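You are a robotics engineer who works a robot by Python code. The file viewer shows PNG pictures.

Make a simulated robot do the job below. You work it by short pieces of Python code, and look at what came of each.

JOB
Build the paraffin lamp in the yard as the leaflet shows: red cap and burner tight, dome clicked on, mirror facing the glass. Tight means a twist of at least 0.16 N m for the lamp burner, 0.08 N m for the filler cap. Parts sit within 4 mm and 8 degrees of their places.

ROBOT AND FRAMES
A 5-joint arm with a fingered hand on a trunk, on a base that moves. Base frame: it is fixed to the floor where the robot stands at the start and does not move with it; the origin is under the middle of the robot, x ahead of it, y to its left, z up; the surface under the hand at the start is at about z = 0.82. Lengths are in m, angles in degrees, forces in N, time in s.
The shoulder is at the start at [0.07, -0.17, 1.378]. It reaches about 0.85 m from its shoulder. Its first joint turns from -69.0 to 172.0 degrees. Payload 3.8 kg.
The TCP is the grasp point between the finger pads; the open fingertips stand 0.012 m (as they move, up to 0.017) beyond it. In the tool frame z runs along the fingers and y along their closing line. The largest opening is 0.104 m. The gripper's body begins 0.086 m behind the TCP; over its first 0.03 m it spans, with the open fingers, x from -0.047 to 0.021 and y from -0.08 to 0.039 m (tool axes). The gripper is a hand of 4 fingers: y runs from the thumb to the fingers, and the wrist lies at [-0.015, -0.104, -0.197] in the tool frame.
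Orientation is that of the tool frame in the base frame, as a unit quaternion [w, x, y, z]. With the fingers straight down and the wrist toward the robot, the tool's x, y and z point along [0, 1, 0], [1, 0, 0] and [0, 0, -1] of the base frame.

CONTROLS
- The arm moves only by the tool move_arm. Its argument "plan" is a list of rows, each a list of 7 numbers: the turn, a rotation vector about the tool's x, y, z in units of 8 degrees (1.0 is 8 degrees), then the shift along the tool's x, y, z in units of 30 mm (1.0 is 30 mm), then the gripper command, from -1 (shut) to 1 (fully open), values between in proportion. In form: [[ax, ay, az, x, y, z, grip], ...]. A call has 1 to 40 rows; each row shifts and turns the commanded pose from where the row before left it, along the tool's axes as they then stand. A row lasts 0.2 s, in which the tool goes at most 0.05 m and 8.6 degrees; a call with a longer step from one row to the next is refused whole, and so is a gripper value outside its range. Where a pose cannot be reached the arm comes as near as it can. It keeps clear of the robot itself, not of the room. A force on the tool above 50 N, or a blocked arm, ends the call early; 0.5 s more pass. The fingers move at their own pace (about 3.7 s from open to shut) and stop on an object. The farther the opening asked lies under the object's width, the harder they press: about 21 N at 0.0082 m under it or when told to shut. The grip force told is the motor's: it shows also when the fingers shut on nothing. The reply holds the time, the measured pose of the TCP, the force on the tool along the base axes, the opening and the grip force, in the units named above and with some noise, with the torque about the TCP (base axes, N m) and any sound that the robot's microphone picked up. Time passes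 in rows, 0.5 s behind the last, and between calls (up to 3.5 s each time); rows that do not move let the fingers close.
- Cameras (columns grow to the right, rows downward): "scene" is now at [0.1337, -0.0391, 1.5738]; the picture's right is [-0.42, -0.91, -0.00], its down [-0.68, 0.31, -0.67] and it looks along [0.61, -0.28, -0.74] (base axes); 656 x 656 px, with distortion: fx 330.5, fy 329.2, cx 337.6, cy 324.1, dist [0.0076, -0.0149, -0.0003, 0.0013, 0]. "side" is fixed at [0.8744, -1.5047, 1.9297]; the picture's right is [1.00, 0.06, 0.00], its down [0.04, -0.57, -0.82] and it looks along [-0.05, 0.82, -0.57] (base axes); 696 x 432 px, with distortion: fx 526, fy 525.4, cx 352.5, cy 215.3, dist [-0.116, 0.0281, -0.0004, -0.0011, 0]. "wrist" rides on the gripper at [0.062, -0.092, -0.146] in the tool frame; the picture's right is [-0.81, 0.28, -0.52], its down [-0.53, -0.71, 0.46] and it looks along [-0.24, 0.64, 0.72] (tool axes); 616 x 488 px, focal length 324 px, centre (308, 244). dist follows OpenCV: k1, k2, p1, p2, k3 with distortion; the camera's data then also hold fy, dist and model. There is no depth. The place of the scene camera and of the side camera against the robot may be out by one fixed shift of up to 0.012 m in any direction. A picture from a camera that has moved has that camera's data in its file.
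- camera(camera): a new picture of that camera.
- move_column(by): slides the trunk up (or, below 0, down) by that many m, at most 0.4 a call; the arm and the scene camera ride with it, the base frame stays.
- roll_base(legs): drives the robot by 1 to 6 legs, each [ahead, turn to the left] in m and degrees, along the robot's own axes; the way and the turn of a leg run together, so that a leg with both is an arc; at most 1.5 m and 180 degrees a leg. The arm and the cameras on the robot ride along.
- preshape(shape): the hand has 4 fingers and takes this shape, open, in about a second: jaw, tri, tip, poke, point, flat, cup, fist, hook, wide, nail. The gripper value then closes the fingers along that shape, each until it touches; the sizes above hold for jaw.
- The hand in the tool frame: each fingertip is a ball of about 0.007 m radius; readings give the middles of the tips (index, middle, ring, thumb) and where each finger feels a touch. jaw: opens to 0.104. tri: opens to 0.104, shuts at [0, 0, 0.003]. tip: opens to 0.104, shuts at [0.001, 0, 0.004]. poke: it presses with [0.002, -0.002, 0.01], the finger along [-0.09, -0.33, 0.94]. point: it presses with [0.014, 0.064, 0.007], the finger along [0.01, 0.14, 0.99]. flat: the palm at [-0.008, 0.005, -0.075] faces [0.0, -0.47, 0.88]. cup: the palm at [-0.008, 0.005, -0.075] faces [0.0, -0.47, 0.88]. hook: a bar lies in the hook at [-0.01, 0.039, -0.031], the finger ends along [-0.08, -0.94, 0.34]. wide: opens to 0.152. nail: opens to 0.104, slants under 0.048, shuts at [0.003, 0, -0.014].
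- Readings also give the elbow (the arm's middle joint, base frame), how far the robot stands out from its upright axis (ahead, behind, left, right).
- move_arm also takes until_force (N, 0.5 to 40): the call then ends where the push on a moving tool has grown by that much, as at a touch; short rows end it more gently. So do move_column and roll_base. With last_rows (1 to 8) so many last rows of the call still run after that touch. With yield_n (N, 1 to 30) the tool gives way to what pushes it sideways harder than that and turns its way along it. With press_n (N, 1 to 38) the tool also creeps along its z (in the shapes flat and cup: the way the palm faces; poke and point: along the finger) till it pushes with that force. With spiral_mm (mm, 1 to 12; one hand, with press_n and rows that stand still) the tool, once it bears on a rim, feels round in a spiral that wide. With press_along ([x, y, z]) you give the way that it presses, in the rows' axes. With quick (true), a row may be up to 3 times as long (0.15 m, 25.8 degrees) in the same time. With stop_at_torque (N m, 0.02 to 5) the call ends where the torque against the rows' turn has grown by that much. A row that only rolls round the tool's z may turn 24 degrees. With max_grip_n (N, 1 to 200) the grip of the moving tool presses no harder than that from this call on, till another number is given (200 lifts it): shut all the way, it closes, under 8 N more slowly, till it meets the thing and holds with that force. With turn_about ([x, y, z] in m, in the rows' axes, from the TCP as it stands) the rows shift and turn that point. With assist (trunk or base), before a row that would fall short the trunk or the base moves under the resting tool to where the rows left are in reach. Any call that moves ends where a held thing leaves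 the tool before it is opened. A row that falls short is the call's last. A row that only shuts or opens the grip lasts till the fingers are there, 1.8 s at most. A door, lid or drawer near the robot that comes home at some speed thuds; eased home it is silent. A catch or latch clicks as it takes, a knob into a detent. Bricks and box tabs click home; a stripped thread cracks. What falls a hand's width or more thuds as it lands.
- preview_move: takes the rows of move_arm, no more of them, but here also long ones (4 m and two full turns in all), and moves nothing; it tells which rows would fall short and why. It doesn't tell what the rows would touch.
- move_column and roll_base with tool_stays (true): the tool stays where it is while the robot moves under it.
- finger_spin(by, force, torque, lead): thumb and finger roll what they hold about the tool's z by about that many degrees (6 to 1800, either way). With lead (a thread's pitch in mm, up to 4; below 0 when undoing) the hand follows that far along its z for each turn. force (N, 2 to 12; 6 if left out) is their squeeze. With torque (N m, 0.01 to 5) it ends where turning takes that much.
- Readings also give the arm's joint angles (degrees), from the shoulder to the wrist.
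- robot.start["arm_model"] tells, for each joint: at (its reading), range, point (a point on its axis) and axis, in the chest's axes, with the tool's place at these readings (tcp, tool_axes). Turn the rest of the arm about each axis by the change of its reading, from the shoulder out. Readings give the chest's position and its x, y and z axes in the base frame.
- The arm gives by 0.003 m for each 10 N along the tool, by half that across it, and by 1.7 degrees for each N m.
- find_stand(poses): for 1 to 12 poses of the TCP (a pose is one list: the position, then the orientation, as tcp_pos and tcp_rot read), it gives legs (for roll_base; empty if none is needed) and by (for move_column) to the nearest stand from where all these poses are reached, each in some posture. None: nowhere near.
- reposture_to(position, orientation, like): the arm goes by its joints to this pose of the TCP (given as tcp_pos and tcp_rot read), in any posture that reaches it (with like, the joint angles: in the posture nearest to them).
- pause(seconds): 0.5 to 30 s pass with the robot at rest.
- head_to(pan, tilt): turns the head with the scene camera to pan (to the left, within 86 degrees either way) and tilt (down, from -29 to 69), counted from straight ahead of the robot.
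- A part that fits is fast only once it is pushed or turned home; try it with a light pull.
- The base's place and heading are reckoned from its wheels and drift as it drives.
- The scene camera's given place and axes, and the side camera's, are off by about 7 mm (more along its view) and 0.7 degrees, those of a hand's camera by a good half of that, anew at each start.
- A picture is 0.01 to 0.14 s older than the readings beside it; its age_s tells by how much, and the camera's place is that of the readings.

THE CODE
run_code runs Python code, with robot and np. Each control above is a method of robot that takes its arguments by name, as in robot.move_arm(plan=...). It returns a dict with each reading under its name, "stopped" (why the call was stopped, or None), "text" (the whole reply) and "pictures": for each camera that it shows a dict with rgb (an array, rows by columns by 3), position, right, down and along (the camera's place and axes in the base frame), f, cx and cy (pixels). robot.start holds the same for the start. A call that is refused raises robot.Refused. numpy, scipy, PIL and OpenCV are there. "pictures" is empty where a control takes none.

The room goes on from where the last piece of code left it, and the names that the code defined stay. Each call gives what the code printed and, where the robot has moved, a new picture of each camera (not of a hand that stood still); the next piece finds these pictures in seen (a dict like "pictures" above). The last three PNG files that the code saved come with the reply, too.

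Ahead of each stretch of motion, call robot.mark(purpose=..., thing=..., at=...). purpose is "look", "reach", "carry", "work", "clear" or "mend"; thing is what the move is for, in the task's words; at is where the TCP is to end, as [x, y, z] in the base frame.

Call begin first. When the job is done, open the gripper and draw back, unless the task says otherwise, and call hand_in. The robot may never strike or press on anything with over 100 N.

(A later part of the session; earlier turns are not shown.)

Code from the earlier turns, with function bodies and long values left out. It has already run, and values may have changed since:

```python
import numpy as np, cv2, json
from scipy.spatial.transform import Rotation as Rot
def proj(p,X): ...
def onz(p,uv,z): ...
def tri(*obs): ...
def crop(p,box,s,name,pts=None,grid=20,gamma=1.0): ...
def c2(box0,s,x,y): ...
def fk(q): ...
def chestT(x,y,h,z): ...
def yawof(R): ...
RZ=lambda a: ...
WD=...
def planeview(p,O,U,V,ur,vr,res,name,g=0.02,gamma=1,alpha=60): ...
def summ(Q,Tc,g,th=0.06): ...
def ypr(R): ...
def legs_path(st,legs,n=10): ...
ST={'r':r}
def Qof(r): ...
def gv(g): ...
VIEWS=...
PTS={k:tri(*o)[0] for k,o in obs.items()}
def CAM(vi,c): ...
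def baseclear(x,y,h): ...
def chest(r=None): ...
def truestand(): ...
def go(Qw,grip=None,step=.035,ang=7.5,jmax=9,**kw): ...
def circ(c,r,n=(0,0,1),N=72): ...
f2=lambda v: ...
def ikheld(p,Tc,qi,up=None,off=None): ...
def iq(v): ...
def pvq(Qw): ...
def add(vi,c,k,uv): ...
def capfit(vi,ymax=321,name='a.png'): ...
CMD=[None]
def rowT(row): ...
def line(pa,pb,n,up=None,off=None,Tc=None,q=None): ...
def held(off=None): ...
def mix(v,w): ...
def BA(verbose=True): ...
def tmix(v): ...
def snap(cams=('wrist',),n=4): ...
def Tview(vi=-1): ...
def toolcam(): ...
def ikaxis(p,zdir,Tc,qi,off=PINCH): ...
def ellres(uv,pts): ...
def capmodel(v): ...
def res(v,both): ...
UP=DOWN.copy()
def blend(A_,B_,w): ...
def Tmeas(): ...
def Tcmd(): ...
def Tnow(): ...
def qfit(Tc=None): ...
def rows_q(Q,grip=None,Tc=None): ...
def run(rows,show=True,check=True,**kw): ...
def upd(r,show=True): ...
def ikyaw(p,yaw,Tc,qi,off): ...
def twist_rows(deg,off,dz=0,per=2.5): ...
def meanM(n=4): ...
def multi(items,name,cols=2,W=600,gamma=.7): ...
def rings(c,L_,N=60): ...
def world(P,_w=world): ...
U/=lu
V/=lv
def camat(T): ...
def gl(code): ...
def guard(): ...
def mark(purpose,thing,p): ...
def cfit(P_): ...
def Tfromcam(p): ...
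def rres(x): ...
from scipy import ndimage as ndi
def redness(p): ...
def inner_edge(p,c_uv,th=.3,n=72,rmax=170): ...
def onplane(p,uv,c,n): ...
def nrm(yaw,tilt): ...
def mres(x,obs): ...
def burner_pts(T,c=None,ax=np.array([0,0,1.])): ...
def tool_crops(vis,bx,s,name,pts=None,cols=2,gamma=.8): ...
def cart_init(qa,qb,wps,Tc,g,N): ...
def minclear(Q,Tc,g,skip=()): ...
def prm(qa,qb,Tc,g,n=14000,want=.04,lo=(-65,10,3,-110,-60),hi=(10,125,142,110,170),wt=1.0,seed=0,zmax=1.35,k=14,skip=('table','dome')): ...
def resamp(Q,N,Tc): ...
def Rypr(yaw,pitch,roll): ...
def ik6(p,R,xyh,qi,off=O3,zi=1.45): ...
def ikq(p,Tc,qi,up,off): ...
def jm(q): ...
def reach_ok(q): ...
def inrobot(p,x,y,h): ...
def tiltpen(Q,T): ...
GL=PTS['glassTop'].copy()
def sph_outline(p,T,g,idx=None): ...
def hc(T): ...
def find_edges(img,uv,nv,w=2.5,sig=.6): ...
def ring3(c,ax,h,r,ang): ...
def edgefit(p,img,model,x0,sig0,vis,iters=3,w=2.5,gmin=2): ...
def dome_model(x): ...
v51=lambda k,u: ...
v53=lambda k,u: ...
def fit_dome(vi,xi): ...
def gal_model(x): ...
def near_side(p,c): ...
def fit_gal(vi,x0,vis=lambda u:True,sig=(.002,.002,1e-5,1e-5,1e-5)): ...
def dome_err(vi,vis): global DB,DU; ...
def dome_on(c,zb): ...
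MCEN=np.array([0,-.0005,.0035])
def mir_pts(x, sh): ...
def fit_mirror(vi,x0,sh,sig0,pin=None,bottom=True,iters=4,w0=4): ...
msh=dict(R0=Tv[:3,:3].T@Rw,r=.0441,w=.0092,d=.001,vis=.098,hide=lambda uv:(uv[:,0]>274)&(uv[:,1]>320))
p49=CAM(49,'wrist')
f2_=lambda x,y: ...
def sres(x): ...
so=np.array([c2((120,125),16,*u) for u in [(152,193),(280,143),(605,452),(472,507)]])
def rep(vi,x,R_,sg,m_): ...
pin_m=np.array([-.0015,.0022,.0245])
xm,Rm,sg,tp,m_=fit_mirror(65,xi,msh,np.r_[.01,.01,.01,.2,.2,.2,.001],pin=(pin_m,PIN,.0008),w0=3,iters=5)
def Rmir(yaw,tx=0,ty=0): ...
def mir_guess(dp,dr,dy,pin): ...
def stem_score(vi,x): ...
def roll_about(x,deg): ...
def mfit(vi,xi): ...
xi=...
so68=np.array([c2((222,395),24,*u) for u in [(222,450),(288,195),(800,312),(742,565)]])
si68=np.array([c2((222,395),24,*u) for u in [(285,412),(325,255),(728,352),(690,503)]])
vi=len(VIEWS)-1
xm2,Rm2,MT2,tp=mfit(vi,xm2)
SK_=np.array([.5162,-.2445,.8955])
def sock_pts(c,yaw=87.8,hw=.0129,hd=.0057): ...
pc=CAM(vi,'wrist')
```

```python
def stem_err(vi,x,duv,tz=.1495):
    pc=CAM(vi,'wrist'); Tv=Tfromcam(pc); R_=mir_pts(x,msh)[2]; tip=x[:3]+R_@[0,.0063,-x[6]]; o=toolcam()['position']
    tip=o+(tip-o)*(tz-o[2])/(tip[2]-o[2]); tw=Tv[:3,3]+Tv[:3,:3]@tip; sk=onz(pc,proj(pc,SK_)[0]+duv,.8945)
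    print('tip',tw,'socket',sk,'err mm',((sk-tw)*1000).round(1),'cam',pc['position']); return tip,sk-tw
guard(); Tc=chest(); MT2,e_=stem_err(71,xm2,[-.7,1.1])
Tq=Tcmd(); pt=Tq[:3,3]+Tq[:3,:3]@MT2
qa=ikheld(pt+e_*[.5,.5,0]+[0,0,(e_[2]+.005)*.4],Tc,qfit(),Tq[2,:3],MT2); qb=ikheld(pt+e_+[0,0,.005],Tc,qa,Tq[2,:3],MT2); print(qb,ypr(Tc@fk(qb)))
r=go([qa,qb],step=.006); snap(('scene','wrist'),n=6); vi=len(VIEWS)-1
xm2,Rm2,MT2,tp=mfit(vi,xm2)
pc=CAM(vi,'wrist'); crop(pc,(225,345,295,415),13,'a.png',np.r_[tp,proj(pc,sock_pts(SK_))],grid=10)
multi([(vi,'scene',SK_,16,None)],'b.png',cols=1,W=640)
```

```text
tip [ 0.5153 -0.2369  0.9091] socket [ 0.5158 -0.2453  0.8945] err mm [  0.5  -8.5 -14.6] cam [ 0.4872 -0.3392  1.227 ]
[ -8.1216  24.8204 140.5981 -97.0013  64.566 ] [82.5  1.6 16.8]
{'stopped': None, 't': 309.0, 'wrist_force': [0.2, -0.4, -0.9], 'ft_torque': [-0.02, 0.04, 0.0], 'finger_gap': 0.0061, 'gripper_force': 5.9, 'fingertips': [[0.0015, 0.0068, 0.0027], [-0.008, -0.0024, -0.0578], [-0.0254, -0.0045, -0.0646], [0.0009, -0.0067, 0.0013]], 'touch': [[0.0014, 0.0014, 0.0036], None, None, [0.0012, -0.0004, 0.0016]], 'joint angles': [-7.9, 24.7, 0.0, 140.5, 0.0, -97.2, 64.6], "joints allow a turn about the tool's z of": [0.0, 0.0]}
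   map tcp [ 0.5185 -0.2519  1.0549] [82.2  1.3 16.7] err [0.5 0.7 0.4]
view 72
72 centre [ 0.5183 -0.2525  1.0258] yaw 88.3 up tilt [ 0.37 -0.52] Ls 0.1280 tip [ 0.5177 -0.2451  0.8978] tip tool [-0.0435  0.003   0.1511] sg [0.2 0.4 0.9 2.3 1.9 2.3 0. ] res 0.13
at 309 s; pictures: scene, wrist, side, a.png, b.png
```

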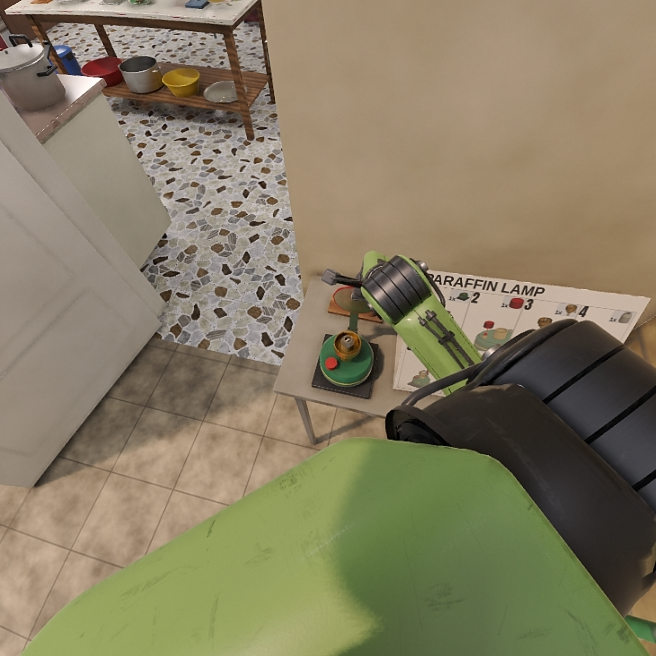

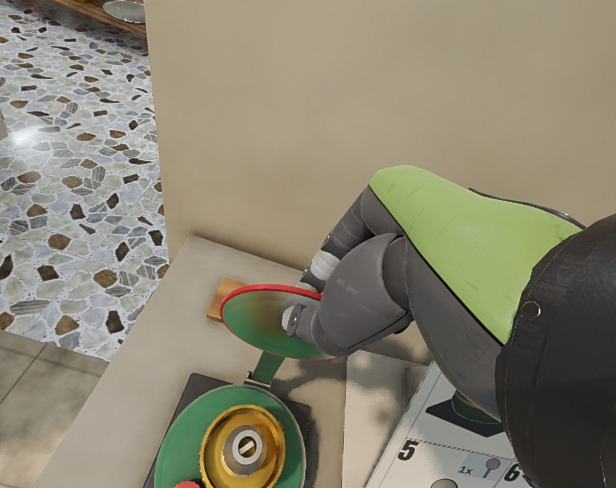

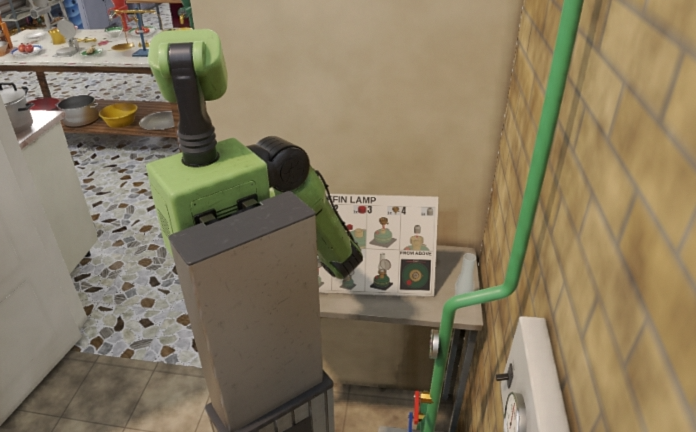

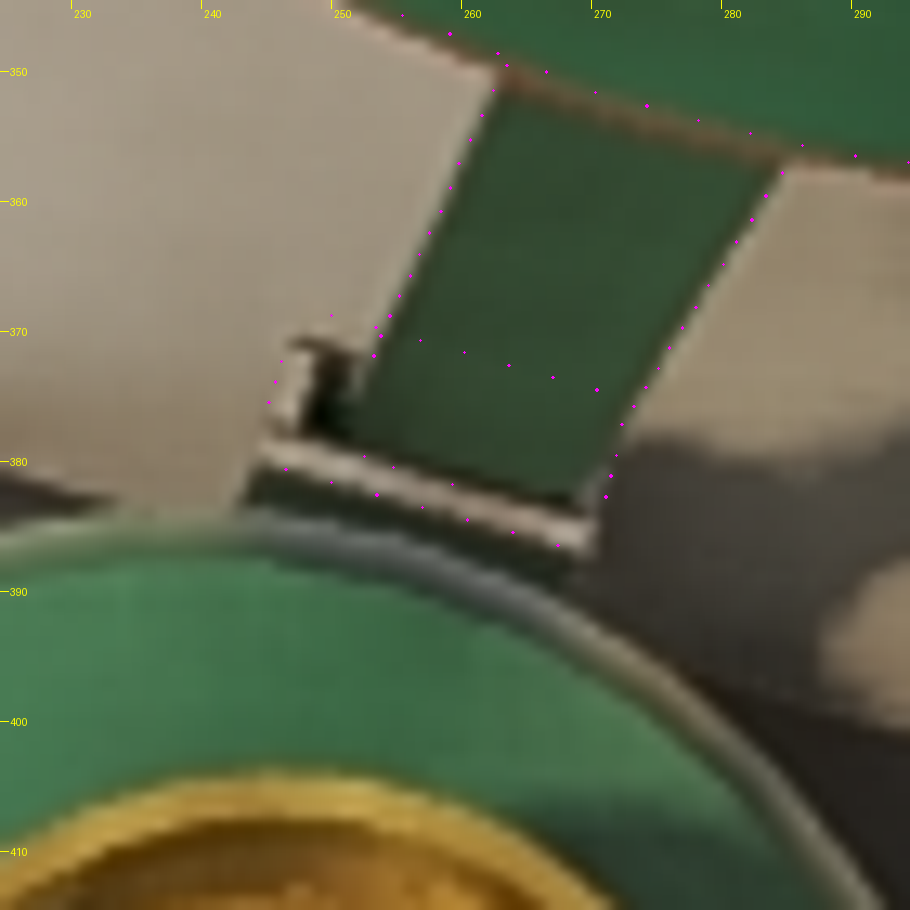

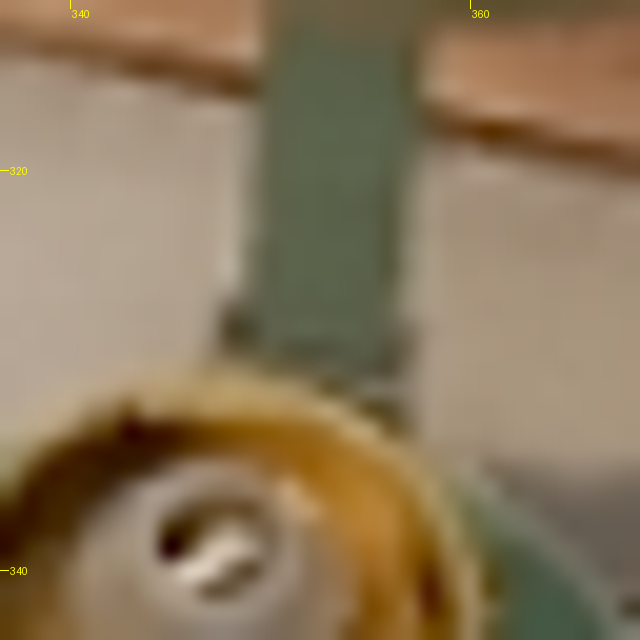

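```python
MT2,e_=stem_err(72,xm2,[-.2,.6],.1503)
Tq=Tcmd(); pt=Tq[:3,3]+Tq[:3,:3]@MT2; qq=qfit(); Ql=[qq]
for d_ in [.0005,.002,.004,.006,.008,.011,.015,.019,.023,.026,.029,.032,.035,.038]:
    qq=ikheld(pt+[e_[0],e_[1],-d_],Tc,qq,Tq[2,:3],MT2); Ql.append(qq)
mark('carry','mirror',np.r_[SK_[:2],1.025])
r=run(rows_q(np.array(Ql)),until_force=2.5); print(held(MT2)); snap(('scene','wrist'),n=6); vi=len(VIEWS)-1
msh['vis']=.085
xm3,Rm3,sg,tp,m_=fit_mirror(vi,xm2,msh,np.r_[.01,.01,.01,.1,.02,.1,1e-5],pin=(pin_m,np.array([.0013,.0005,.0025]),np.array([.004,.001,.0015])),bottom=False); rep(vi,xm3,Rm3,sg,m_)
pc=CAM(vi,'wrist'); crop(pc,(205,275,335,405),7,'a.png',np.r_[tp,proj(pc,sock_pts(SK_))],grid=10)
```

```text
tip [ 0.5176 -0.2453  0.8987] socket [ 0.5162 -0.2448  0.8945] err mm [-1.4  0.6 -4.2] cam [ 0.491  -0.347   1.2181]
{'stopped': None, 't': 312.2, 'wrist_force': [0.1, 0.2, -0.3], 'ft_torque': [-0.03, 0.0, 0.02], 'finger_gap': 0.0061, 'gripper_force': 5.7, 'fingertips': [[0.0015, 0.0068, 0.0027], [-0.008, -0.0024, -0.0578], [-0.0254, -0.0045, -0.0646], [0.0009, -0.0067, 0.0013]], 'touch': [[0.0017, 0.0017, 0.0033], None, None, [0.0013, -0.0009, 0.0023]], 'joint angles': [-12.8, 24.5, 0.0, 135.4, 0.0, -86.6, 63.4], "joints allow a turn about the tool's z of": [0.0, 0.0]}
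   map tcp [ 0.5187 -0.2526  1.0174] [85.4  1.4 16.6] err [ 1.5 -0.9  0.3]
[ 0.5176 -0.2459  0.8611]
view 73
73 centre [ 0.5186 -0.2541  0.9909] yaw 88.7 up tilt [ 1.66 -2.01] Ls 0.1280 tip [ 0.515  -0.2433  0.8633] tip tool [-0.04    0.0052  0.1491] sg [0.2 0.5 0.9 2.3 2.8 2.4 0. ] res 0.17
at 312 s; pictures: scene, wrist, side, a.png
```

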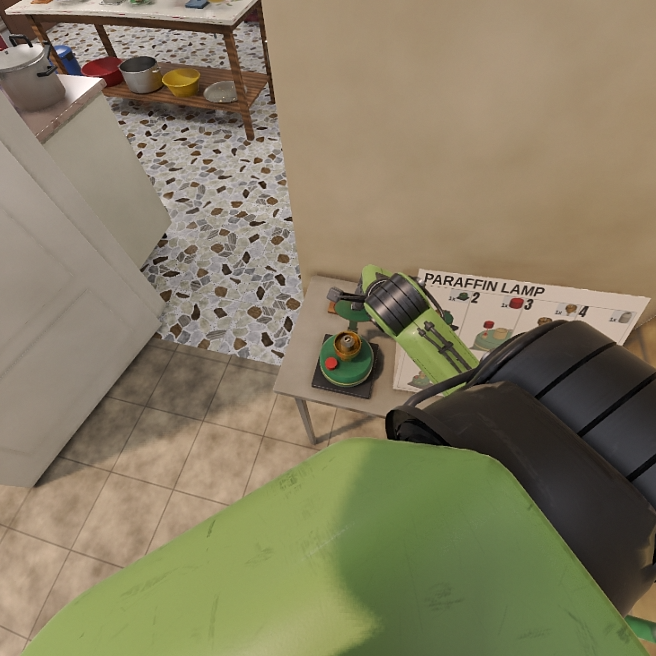

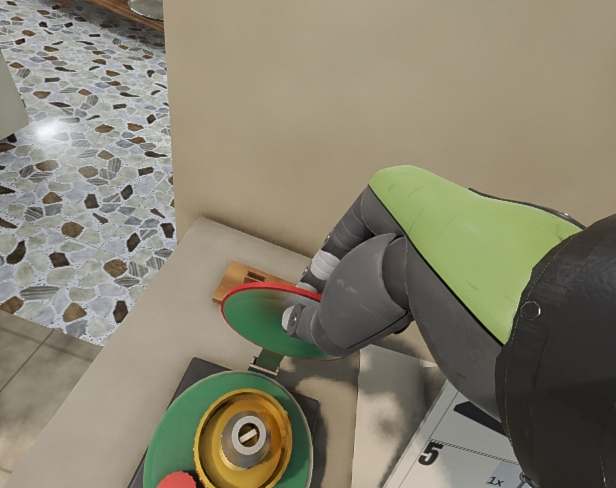

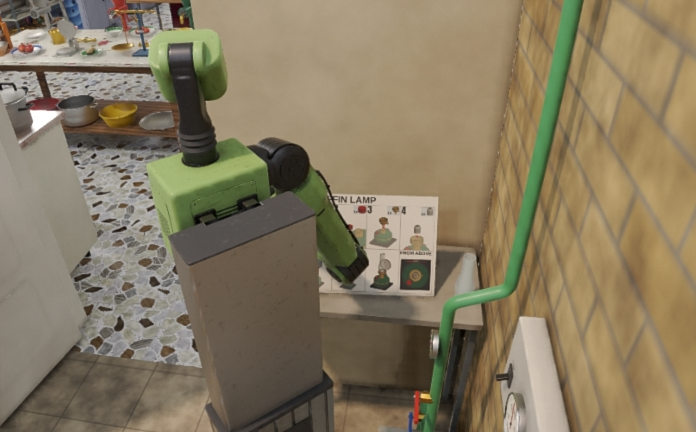

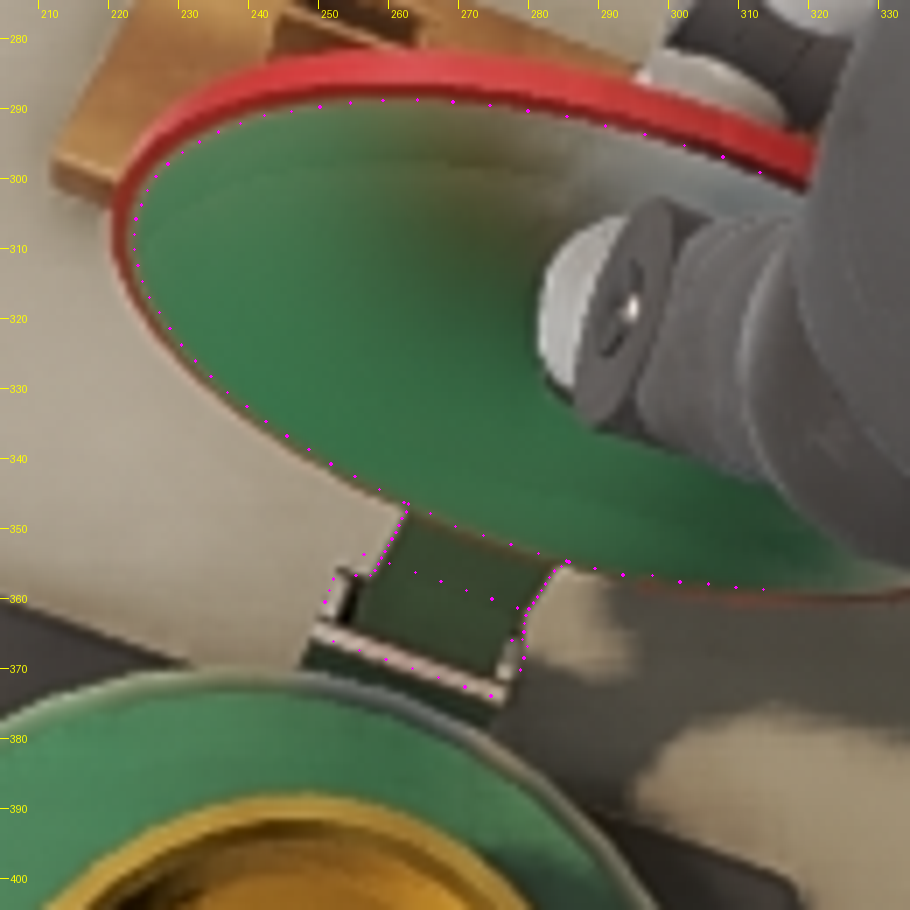

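```python
guard(); Tc=chest(); Tq=Tcmd(); pt=Tq[:3,3]+Tq[:3,:3]@MCEN; qq=qfit(); Ql=[qq]
for d_ in np.arange(.002,.037,.002):
    qq=ikheld(pt+[-.0015*min(1,d_/.004),.0015*min(1,d_/.004),-d_],Tc,qq,Tq[2,:3],MCEN); Ql.append(qq)
mark('work','mirror',np.r_[SK_[:2],1.0])
r=run(rows_q(np.array(Ql)),until_force=3.5); print(held(MT2)); snap(('scene','wrist'),n=6); vi=len(VIEWS)-1
msh['vis']=.07
xm3,Rm3,sg,tp,m_=fit_mirror(vi,xm3,msh,np.r_[.01,.01,.01,.1,.02,.1,1e-5],pin=(pin_m,np.array([.0013,.0005,.0025]),np.array([.004,.001,.0015])),bottom=False); rep(vi,xm3,Rm3,sg,m_)
pc=CAM(vi,'wrist'); crop(pc,(205,275,335,405),7,'a.png',np.r_[tp,proj(pc,sock_pts(SK_))],grid=10)
planeview(p49,PTS['leafTL'],U,V,(.1,.33),(0.16,.3),.00015,'b.png',g=1,alpha=0)
```

```text
{'stopped': "stopped in row 5: the force on the tool changed by as much as was asked; the commanded pose now lies on the row's line, as far along as the tool got", 't': 313.6, 'wrist_force': [0.2, 0.6, 0.5], 'ft_torque': [0.03, 0.02, -0.06], 'finger_gap': 0.0061, 'gripper_force': 5.4, 'fingertips': [[0.0015, 0.0068, 0.0027], [-0.008, -0.0024, -0.0578], [-0.0254, -0.0045, -0.0646], [0.0005, -0.0068, 0.002]], 'touch': [[0.0011, 0.0022, 0.0033], None, None, [0.0006, -0.0011, 0.0014]], 'joint angles': [-12.7, 24.0, 0.0, 134.5, 0.0, -85.4, 62.7], "joints allow a turn about the tool's z of": [0.0, 0.0]}
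   map tcp [ 0.5154 -0.2512  1.0119] [86.   1.4 16.7] err [-0.7 -0.8 30.7]
[ 0.5141 -0.2446  0.8557]
view 74
74 centre [ 0.5157 -0.2526  0.9861] yaw 89.5 up tilt [ 0.51 -1.4 ] Ls 0.1280 tip [ 0.5147 -0.2432  0.8583] tip tool [-0.0429  0.0043  0.1477] sg [0.2 0.4 0.9 2.3 3.  2.3 0. ] res 0.10
at 314 s; pictures: scene, wrist, side, a.png, b.png
```

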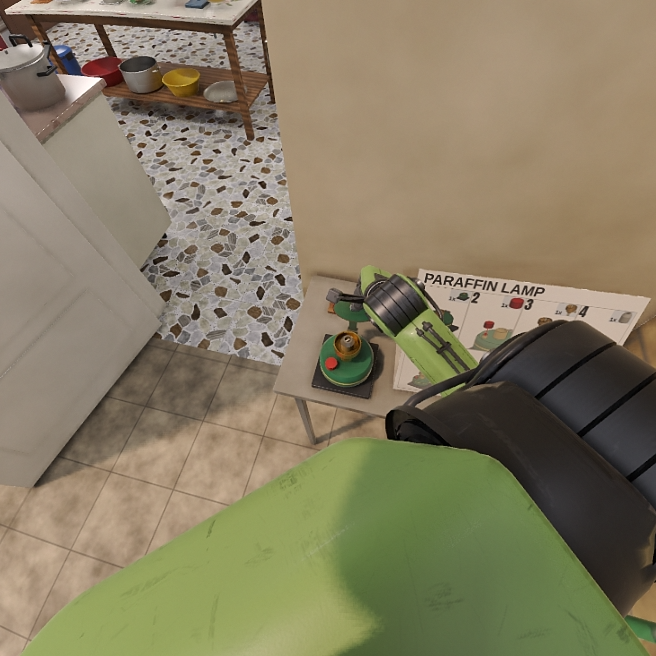

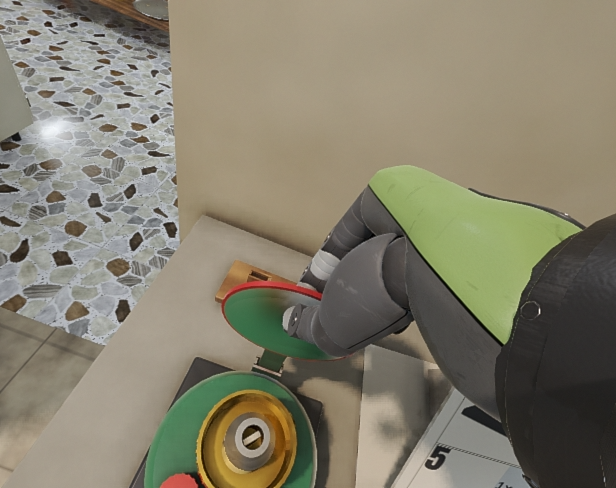

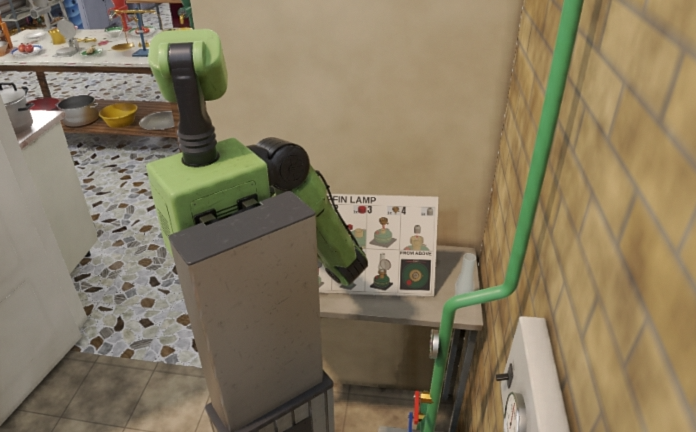

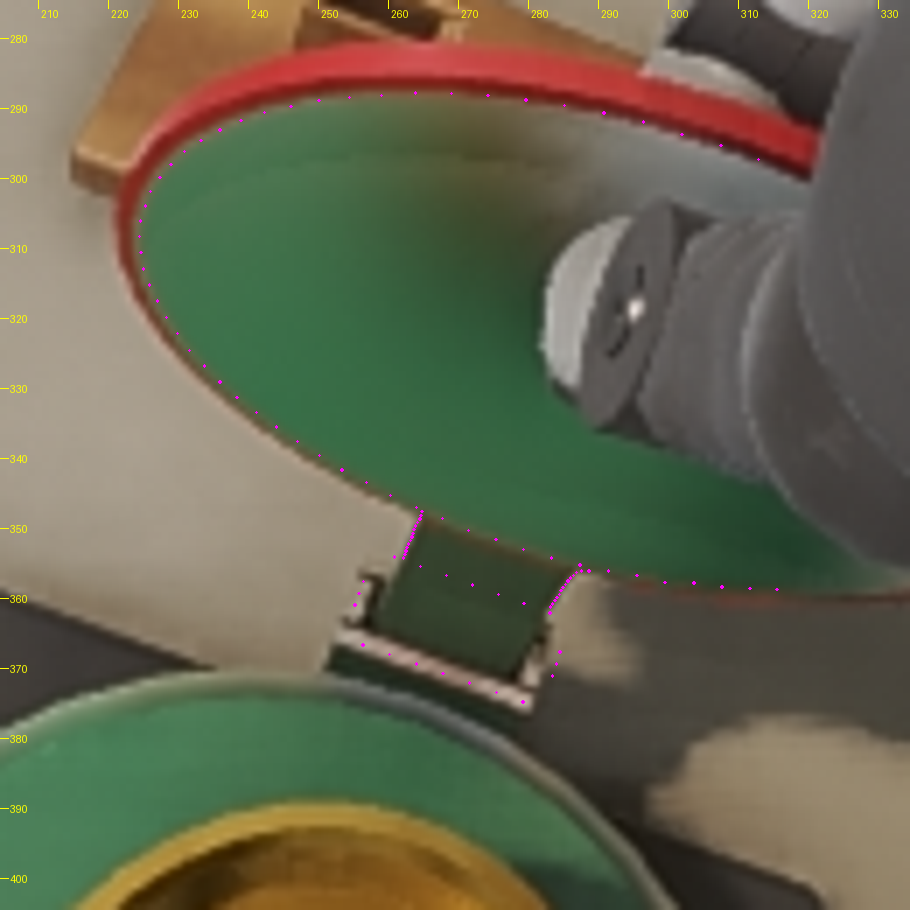

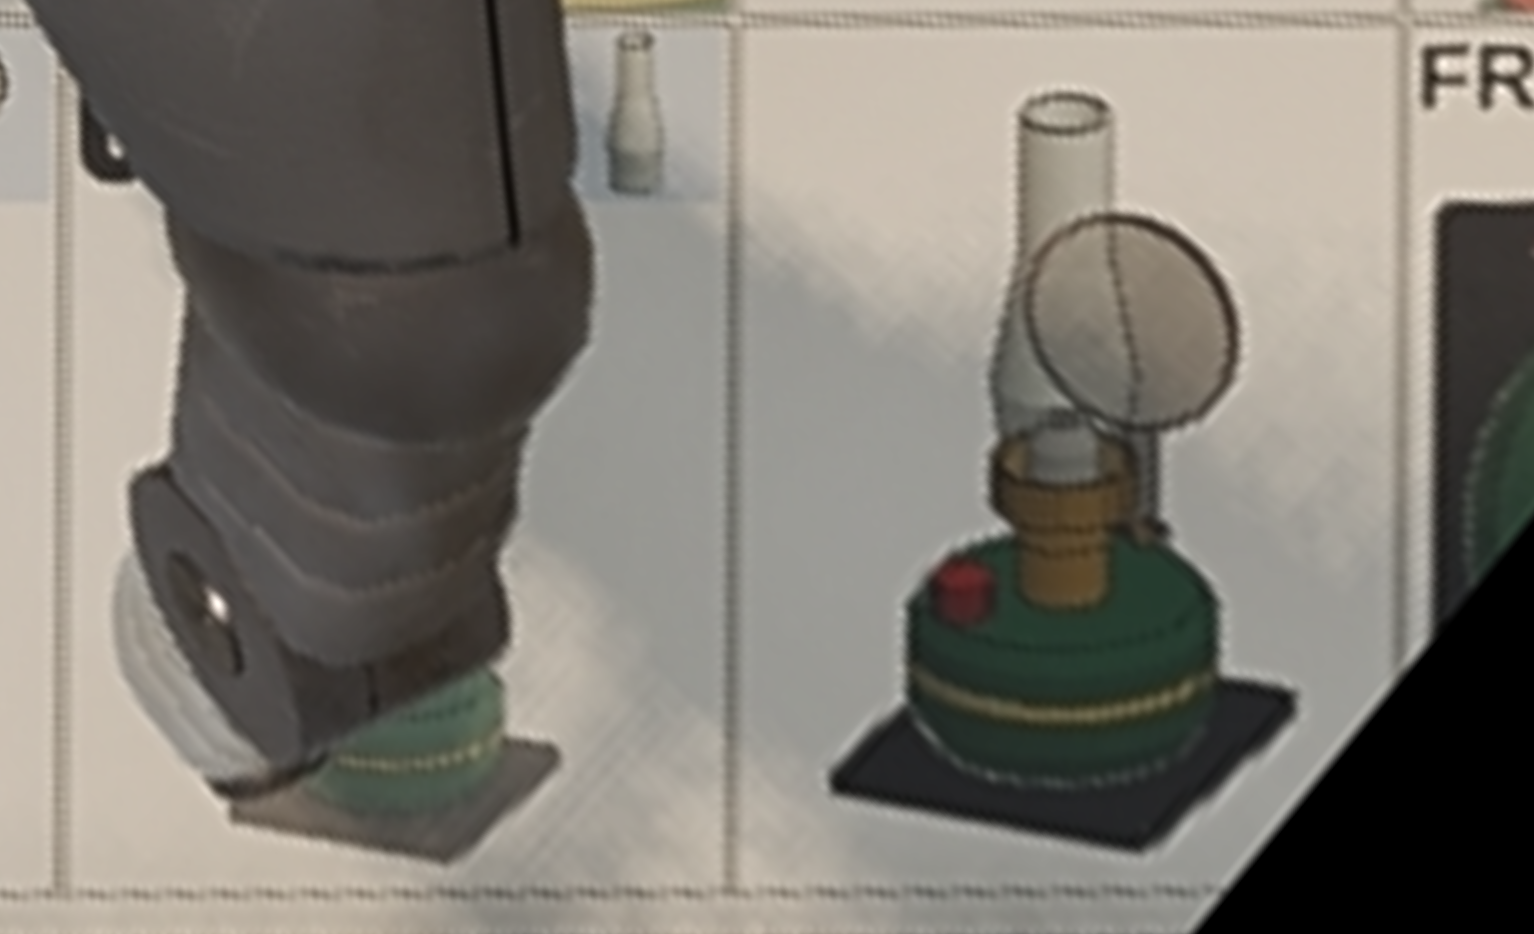

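```python
Tq=Tcmd(); pt=Tq[:3,3]+Tq[:3,:3]@MCEN; qq=qfit(); Ql=[qq]
for d_ in np.arange(.001,.0085,.001):
    qq=ikheld(pt+[0,0,-d_],Tc,qq,Tq[2,:3],MCEN); Ql.append(qq)
mark('work','mirror',np.r_[pt[:2],1.01])
r=run([[0,0,0,0,0,0,-1]]*2+rows_q(np.array(Ql)),until_force=11,max_grip_n=11); print(held(MT2)); snap(('scene','wrist'),n=6); vi=len(VIEWS)-1
xm3,Rm3,sg,tp,m_=fit_mirror(vi,xm3,msh,np.r_[.01,.01,.01,.1,.02,.1,1e-5],pin=(pin_m,np.array([.0013,.0005,.0025]),np.array([.004,.001,.003])),bottom=False); rep(vi,xm3,Rm3,sg,m_)
tool_crops([vi-1,vi],(205,270,335,400),6,'a.png')
```

```text
{'stopped': None, 't': 316.0, 'wrist_force': [0.2, 0.3, 5.7], 'ft_torque': [0.04, 0.02, -0.02], 'finger_gap': 0.0059, 'gripper_force': 11.1, 'fingertips': [[0.0017, 0.006, 0.0034], [-0.008, -0.0024, -0.0578], [-0.0254, -0.0045, -0.0646], [0.0013, -0.0064, 0.002]], 'touch': [[0.0009, 0.0025, 0.0033], None, None, [0.0013, -0.0005, 0.0018]], 'joint angles': [-13.5, 23.9, 0.0, 133.4, 0.0, -83.1, 62.1], "joints allow a turn about the tool's z of": [0.0, 0.0]}
   map tcp [ 0.5157 -0.2519  1.0053] [86.9  1.6 16.8] err [ 0.3 -0.6  1.3]
[ 0.5142 -0.2445  0.849 ]
view 75
75 centre [ 0.5158 -0.2531  0.9851] yaw 89.3 up tilt [-0.   -1.39] Ls 0.1280 tip [ 0.5159 -0.2437  0.8573] tip tool [-0.0425  0.004   0.1419] sg [0.1 0.4 0.9 2.3 2.9 2.2 0. ] res 0.09
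at 316 s; pictures: scene, wrist, side, a.png
```

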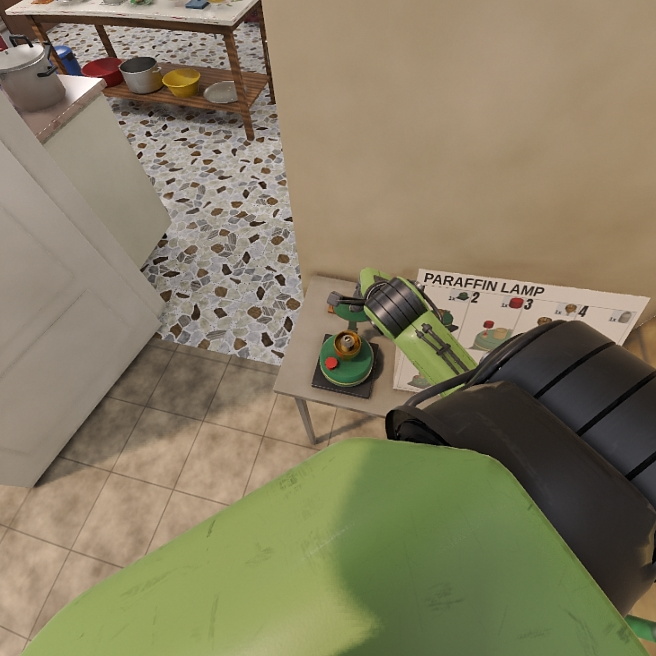

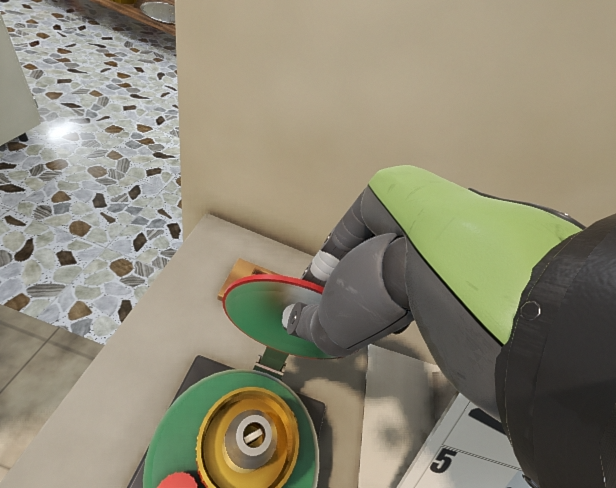

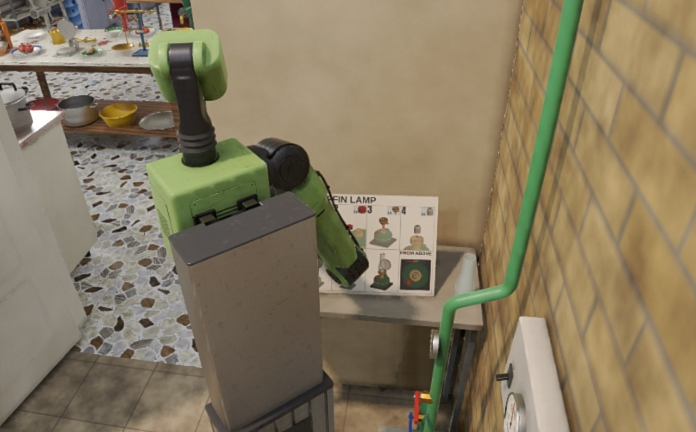

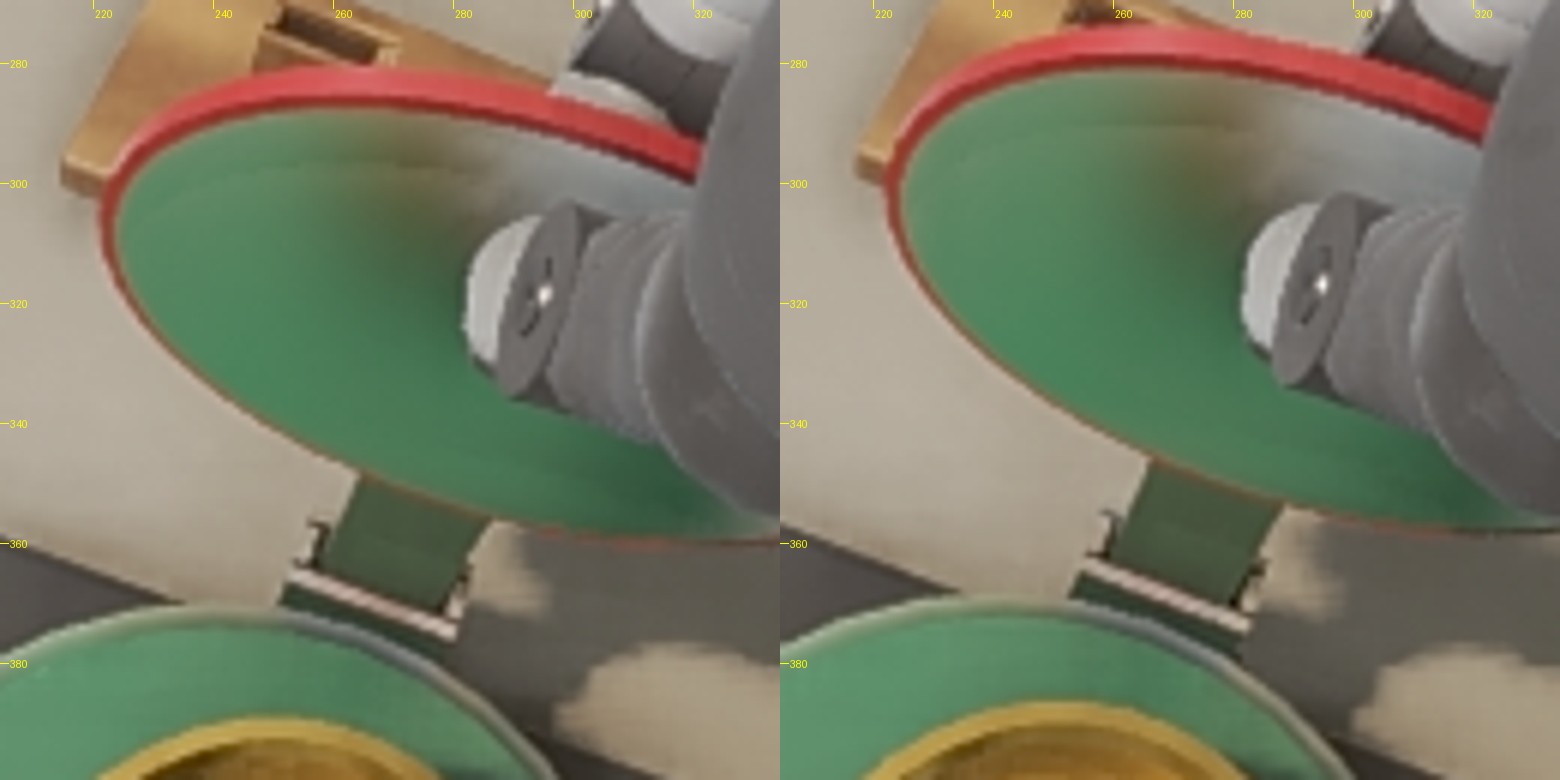

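```python
guard(); st=truestand(); print(st,ST['r']['trunk travel left (down, up)'])
WD['mirror']=np.array([.5158,-.251,.9855]); WD['tank']=np.array([.5127,-.3125]); WD['ztop']=.965
GCEN=np.array([0,-.0005,.0035]); GP=np.r_[GL[:2],GL[2]-.022]; ZT=1.485
GH=[(0,0,z_,r_) for z_,r_ in [(-.005,.02),(.025,.02),(.055,.022),(.085,.03),(.11,.03),(.132,.028)]]
for h_ in (96,102,108,114,120):
    Ch=chestT(*st[:2],h_,ZT); print('H',h_); q_=np.array([-50,70+(110-h_),55,30,75.])
    for P_ in [GP,GP+[0,0,.05],[1.05,-.39,1.01],[.95,-.39,1.02],[.85,-.39,1.04],[.75,-.38,1.08],[.68,-.36,1.12]]:
        q2_=ikq(np.array(P_),Ch,q_,UP,GCEN)
        if q2_ is None: print('   ',P_,None); continue
        q_=q2_; HELD=GH; print('   ',np.round(P_,3),q_.round(),'yaw %.0f'%yawof(Ch@fk(q_)),{k:(v[0],v[2]) for k,v in summ(q_,Ch,.036,.04).items() if k not in('glass',)}); HELD=[]
```

```text
[  0.5819  -0.733  130.0942   1.3946] [-0.847, 0.093]
H 96
    [ 1.1383 -0.3455  0.9624] None
    [ 1.1383 -0.3455  1.0124] None
    [ 1.05 -0.39  1.01] [-58.  87.  84.  25.  60.] yaw 128 {'leaf': (0.039, 29), 'ewall': (0.036, 0), 'table': (0.035, 29)}
    [ 0.95 -0.39  1.02] [-60.  93. 100.  15.  55.] yaw 141 {}
    [0.85, -0.39, 1.04] None
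    [0.75, -0.38, 1.08] None
    [0.68, -0.36, 1.12] None
H 102
    [ 1.1383 -0.3455  0.9624] None
    [ 1.138 -0.345  1.012] [-54.  80.  65.  28.  76.] yaw 107 {'ewall': (-0.02, 0), 'table': (0.038, 29)}
    [ 1.05 -0.39  1.01] [-64.  87.  74.  42.  47.] yaw 149 {'leaf': (0.039, 29), 'ewall': (0.017, 0), 'table': (0.035, 29)}
    [0.95, -0.39, 1.02] None
    [0.85, -0.39, 1.04] None
    [ 0.75 -0.38  1.08] [-70. 154. 110.  34.  14.] yaw -114 {}
    [ 0.68 -0.36  1.12] [-65. 185. 109.  42.  -4.] yaw -71 {}
H 108
    [ 1.138 -0.345  0.962] [-50.  68.  61.  20.  80.] yaw 93 {'ewall': (0.003, 0), 'table': (-0.012, 29)}
    [ 1.138 -0.345  1.012] [-55.  76.  53.  44.  66.] yaw 120 {'ewall': (-0.039, 0), 'table': (0.038, 29)}
    [ 1.05 -0.39  1.01] [-69.  85.  67.  52.  36.] yaw 163 {'leaf': (0.039, 29), 'ewall': (0.012, 0), 'table': (0.035, 29)}
    [0.95, -0.39, 1.02] None
    [0.85, -0.39, 1.04] None
    [0.75, -0.38, 1.08] None
    [ 0.68 -0.36  1.12] [-64. 166. 113.  39.  10.] yaw -92 {}
H 114
    [ 1.138 -0.345  0.962] [-51.  64.  48.  37.  71.] yaw 106 {'ewall': (-0.018, 0), 'table': (-0.012, 29)}
    [ 1.138 -0.345  1.012] [-56.  71.  44.  54.  61.] yaw 127 {'ewall': (-0.048, 0), 'table': (0.038, 29)}
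    [ 1.05 -0.39  1.01] [-73.  82.  62.  59.  28.] yaw 172 {'leaf': (0.039, 29), 'ewall': (0.011, 0), 'table': (0.035, 29)}
    [0.95, -0.39, 1.02] None
    [0.85, -0.39, 1.04] None
    [0.75, -0.38, 1.08] None
    [0.68, -0.36, 1.12] None
H 120
    [ 1.138 -0.345  0.962] [-50.  60.  36.  48.  66.] yaw 111 {'ewall': (-0.027, 0), 'table': (-0.012, 29)}
    [ 1.138 -0.345  1.012] [-56.  65.  34.  63.  58.] yaw 130 {'ewall': (-0.051, 0), 'table': (0.038, 29)}
    [ 1.05 -0.39  1.01] [-76.  77.  58.  64.  24.] yaw 177 {'leaf': (0.039, 29), 'ewall': (0.012, 0), 'table': (0.035, 29)}
    [0.95, -0.39, 1.02] None
    [0.85, -0.39, 1.04] None
    [0.75, -0.38, 1.08] None
    [0.68, -0.36, 1.12] None
at 316 s; pictures: none, as the robot has not moved
```

```python
for h_ in (65,75,82,90,97):
    Ch=chestT(*st[:2],h_,ZT); print('H',h_,baseclear(*st[:2],h_).round(3)); q_=np.array([10-(h_-60)*.6,(h_-55)*1.2,90,-55,(h_-55)*2.])
    for P_ in [GP,GP+[0,0,.06],[1.07,-.39,1.05],[1.0,-.43,1.08],[.92,-.46,1.11]]:
        q2_=ikq(np.array(P_),Ch,q_,UP,GCEN)
        if q2_ is None: print('   ',P_,None); continue
        q_=q2_; HELD=GH; print('   ',np.round(P_,3),q_.round(),'yaw %.0f'%yawof(Ch@fk(q_)),{k:(v[0],v[2]) for k,v in summ(q_,Ch,.036,.06).items() if k not in('glass','table')}); HELD=[]
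for h_ in (116,119,122):
    print(h_,[ikq(np.r_[.5127+dx,-.3125+dy,z_],chestT(*st[:2],h_,ZT),np.array([-5,0,140,-100,0.]),UP,GCEN).round(1) for dx,dy,z_ in((0,0,1.126),(0,0,1.086),(0,-.01,1.126),(0,0,1.14))])
```

```text
H 65 [0.113 0.05  0.038]
    [ 1.138 -0.345  0.962] [ 19.  17.  70. -57.  27.] yaw 37 {'leaf': (0.058, 28), 'ewall': (0.02, 15), 'pipe': (0.057, 39)}
    [ 1.138 -0.345  1.022] [ 20.  19.  82. -69.  30.] yaw 34 {'ewall': (0.02, 15), 'pipe': (0.05, 37)}
    [ 1.07 -0.39  1.05] [  8.  18. 105. -80.  31.] yaw 37 {'pipe': (0.057, 39)}
    [ 1.   -0.43  1.08] [ -1.  16. 123. -89.  27.] yaw 43 {}
    [ 0.92 -0.46  1.11] [ -8.   8. 139. -95.  13.] yaw 56 {}
H 75 [0.113 0.05  0.042]
    [ 1.138 -0.345  0.962] [ 11.  27.  76. -62.  49.] yaw 27 {'leaf': (0.058, 28), 'ewall': (0.022, 15), 'pipe': (0.036, 37)}
    [ 1.138 -0.345  1.022] [ 12.  30.  86. -76.  54.] yaw 21 {'ewall': (0.024, 15), 'pipe': (0.03, 37)}
    [ 1.07 -0.39  1.05] [  1.  30. 108. -87.  57.] yaw 23 {'pipe': (0.028, 37)}
    [ 1.   -0.43  1.08] [ -9.  30. 127. -94.  55.] yaw 31 {'pipe': (0.05, 39)}
    [ 0.92 -0.46  1.11] [-16.  24. 143. -96.  40.] yaw 48 {}
H 82 [0.113 0.05  0.05 ]
    [ 1.138 -0.345  0.962] [  6.  34.  78. -69.  67.] yaw 16 {'leaf': (0.058, 28), 'ewall': (0.026, 15), 'pipe': (0.032, 37)}
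    [ 1.138 -0.345  1.022] [  9.  36.  86. -86.  75.] yaw 4 {'ewall': (0.031, 15), 'pipe': (0.037, 37)}
    [ 1.07 -0.39  1.05] [  -2.   37.  108. -100.   82.] yaw 4 {'pipe': (0.018, 37)}
    [ 1.   -0.43  1.08] [ -12.   37.  128. -104.   78.] yaw 16 {'pipe': (0.03, 37)}
    [ 0.92 -0.46  1.11] [-23.  35. 146. -99.  62.] yaw 41 {}
H 90 [0.113 0.05  0.052]
    [ 1.138 -0.345  0.962] [ 12.  37.  66. -91. 104.] yaw -26 {'leaf': (0.047, 23), 'ewall': (0.03, 6)}
    [ 1.1383 -0.3455  1.0224] None
    [1.07, -0.39, 1.05] None
    [1.0, -0.43, 1.08] None
    [ 0.92 -0.46  1.11] [  -1.   27.  128. -153.  131.] yaw -46 {}
H 97 [0.113 0.05  0.044]
    [ 1.138 -0.345  0.962] [ 48.  40.  -2. -82. 134.] yaw -76 {'leaf': (0.058, 0), 'ewall': (0.024, 23)}
    [ 1.138 -0.345  1.022] [ 59.  45.  -9. -89. 143.] yaw -93 {'ewall': (-0.008, 23)}
    [ 1.07 -0.39  1.05] [ 80.  51. -42. -79. 167.] yaw -123 {'ewall': (0.015, 23)}
    [ 1.   -0.43  1.08] [103.  68. -69. -61. 200.] yaw -167 {}
    [0.92, -0.46, 1.11] None
116 [array([ -2. ,  -6.5, 137.4, -98.9, -10.8]), array([ -6.7,  -6.3, 132.4, -89.1, -10.4]), array([ -3.4,  -7.6, 138.8, -99. , -12.7]), array([  -0.1,   -6.6,  139. , -102.4,  -10.9])]
119 [array([ -3.5,  -2.3, 139.2, -98.8,  -3.8]), array([ -8.2,  -2.2, 134. , -88.8,  -3.6]), array([ -4.8,  -3.4, 140.5, -98.8,  -5.6]), array([  -1.4,   -2.3,  140.8, -102.4,   -3.8])]
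122 [array([ -5. ,   2.1, 140.8, -98.8,   3.5]), array([ -9.8,   2. , 135.5, -88.7,   3.3]), array([ -6.4,   1. , 142.1, -98.7,   1.6]), array([  -3. ,    2.1,  142.4, -102.5,    3.5])]
at 316 s; pictures: none, as the robot has not moved
```

```python
guard(); HELD=[]
mark('clear','mirror',Tcmd()[:3,3]+[0,0,.092])
r=run([[0,0,0,0,0,0,gv(.024)]])
r=upd(robot.move_column(by=.091)); CMD[0]=None; snap(('scene','wrist'),n=6); vi=len(VIEWS)-1
st=truestand(); legs=[[0,float(68-st[2])]]
BP=legs_path(st[:3],legs,40); C_=np.array([chestT(*b,st[3]) for b in BP]); print(np.min([baseclear(*b) for b in BP],0),summ(np.tile(Qof(ST['r']),(len(BP),1)),C_,.024,.1))
pc=CAM(vi,'wrist'); crop(pc,(170,300,350,480),6,'a.png',proj(pc,circ([.5158,-.2531,.9855],.0441,nrm(89,1.4),40)))
```

```text
{'stopped': None, 't': 318.9, 'wrist_force': [-0.1, 0.6, 1.0], 'mean force': [0.01, 0.12, 0.3], 'ft_torque': [0.0, 0.03, 0.0], 'finger_gap': 0.0244, 'gripper_force': 0.1, 'fingertips': [[0.0007, 0.0187, 0.0044], [-0.0078, -0.0048, -0.0487], [-0.0259, -0.0069, -0.0559], [-0.0002, -0.0199, 0.0028]], 'touch': [None, [-0.0084, 0.0036, -0.025], None, None], 'joint angles': [-13.3, 23.9, 0.0, 133.6, 0.0, -83.5, 62.0], "joints allow a turn about the tool's z of": [0.0, 0.0]}
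   map tcp [ 0.5142 -0.251   1.0065] [86.9  1.6 16.7] err [-1.3  0.5  2.2]
{'stopped': None, 't': 320.6, 'wrist_force': [-0.9, 0.2, -0.4], 'ft_torque': [-0.01, 0.02, 0.03], 'finger_gap': 0.0245, 'gripper_force': 0.0, 'fingertips': [[0.0007, 0.0187, 0.0044], [-0.0095, -0.0047, -0.0467], [-0.0259, -0.0069, -0.0559], [-0.0002, -0.0199, 0.0028]], 'joint angles': [-13.3, 23.8, 0.0, 133.5, 0.0, -83.4, 61.9]}
view 76
[0.1134 0.0497 0.0381] {'leaf': (0.021, 8, 8), 'prop': (0.083, 15, 8), 'pipe': (0.069, 27, 31), 'mirror': (0.054, 1, 22)}
at 321 s; pictures: scene, wrist, side, a.png
```

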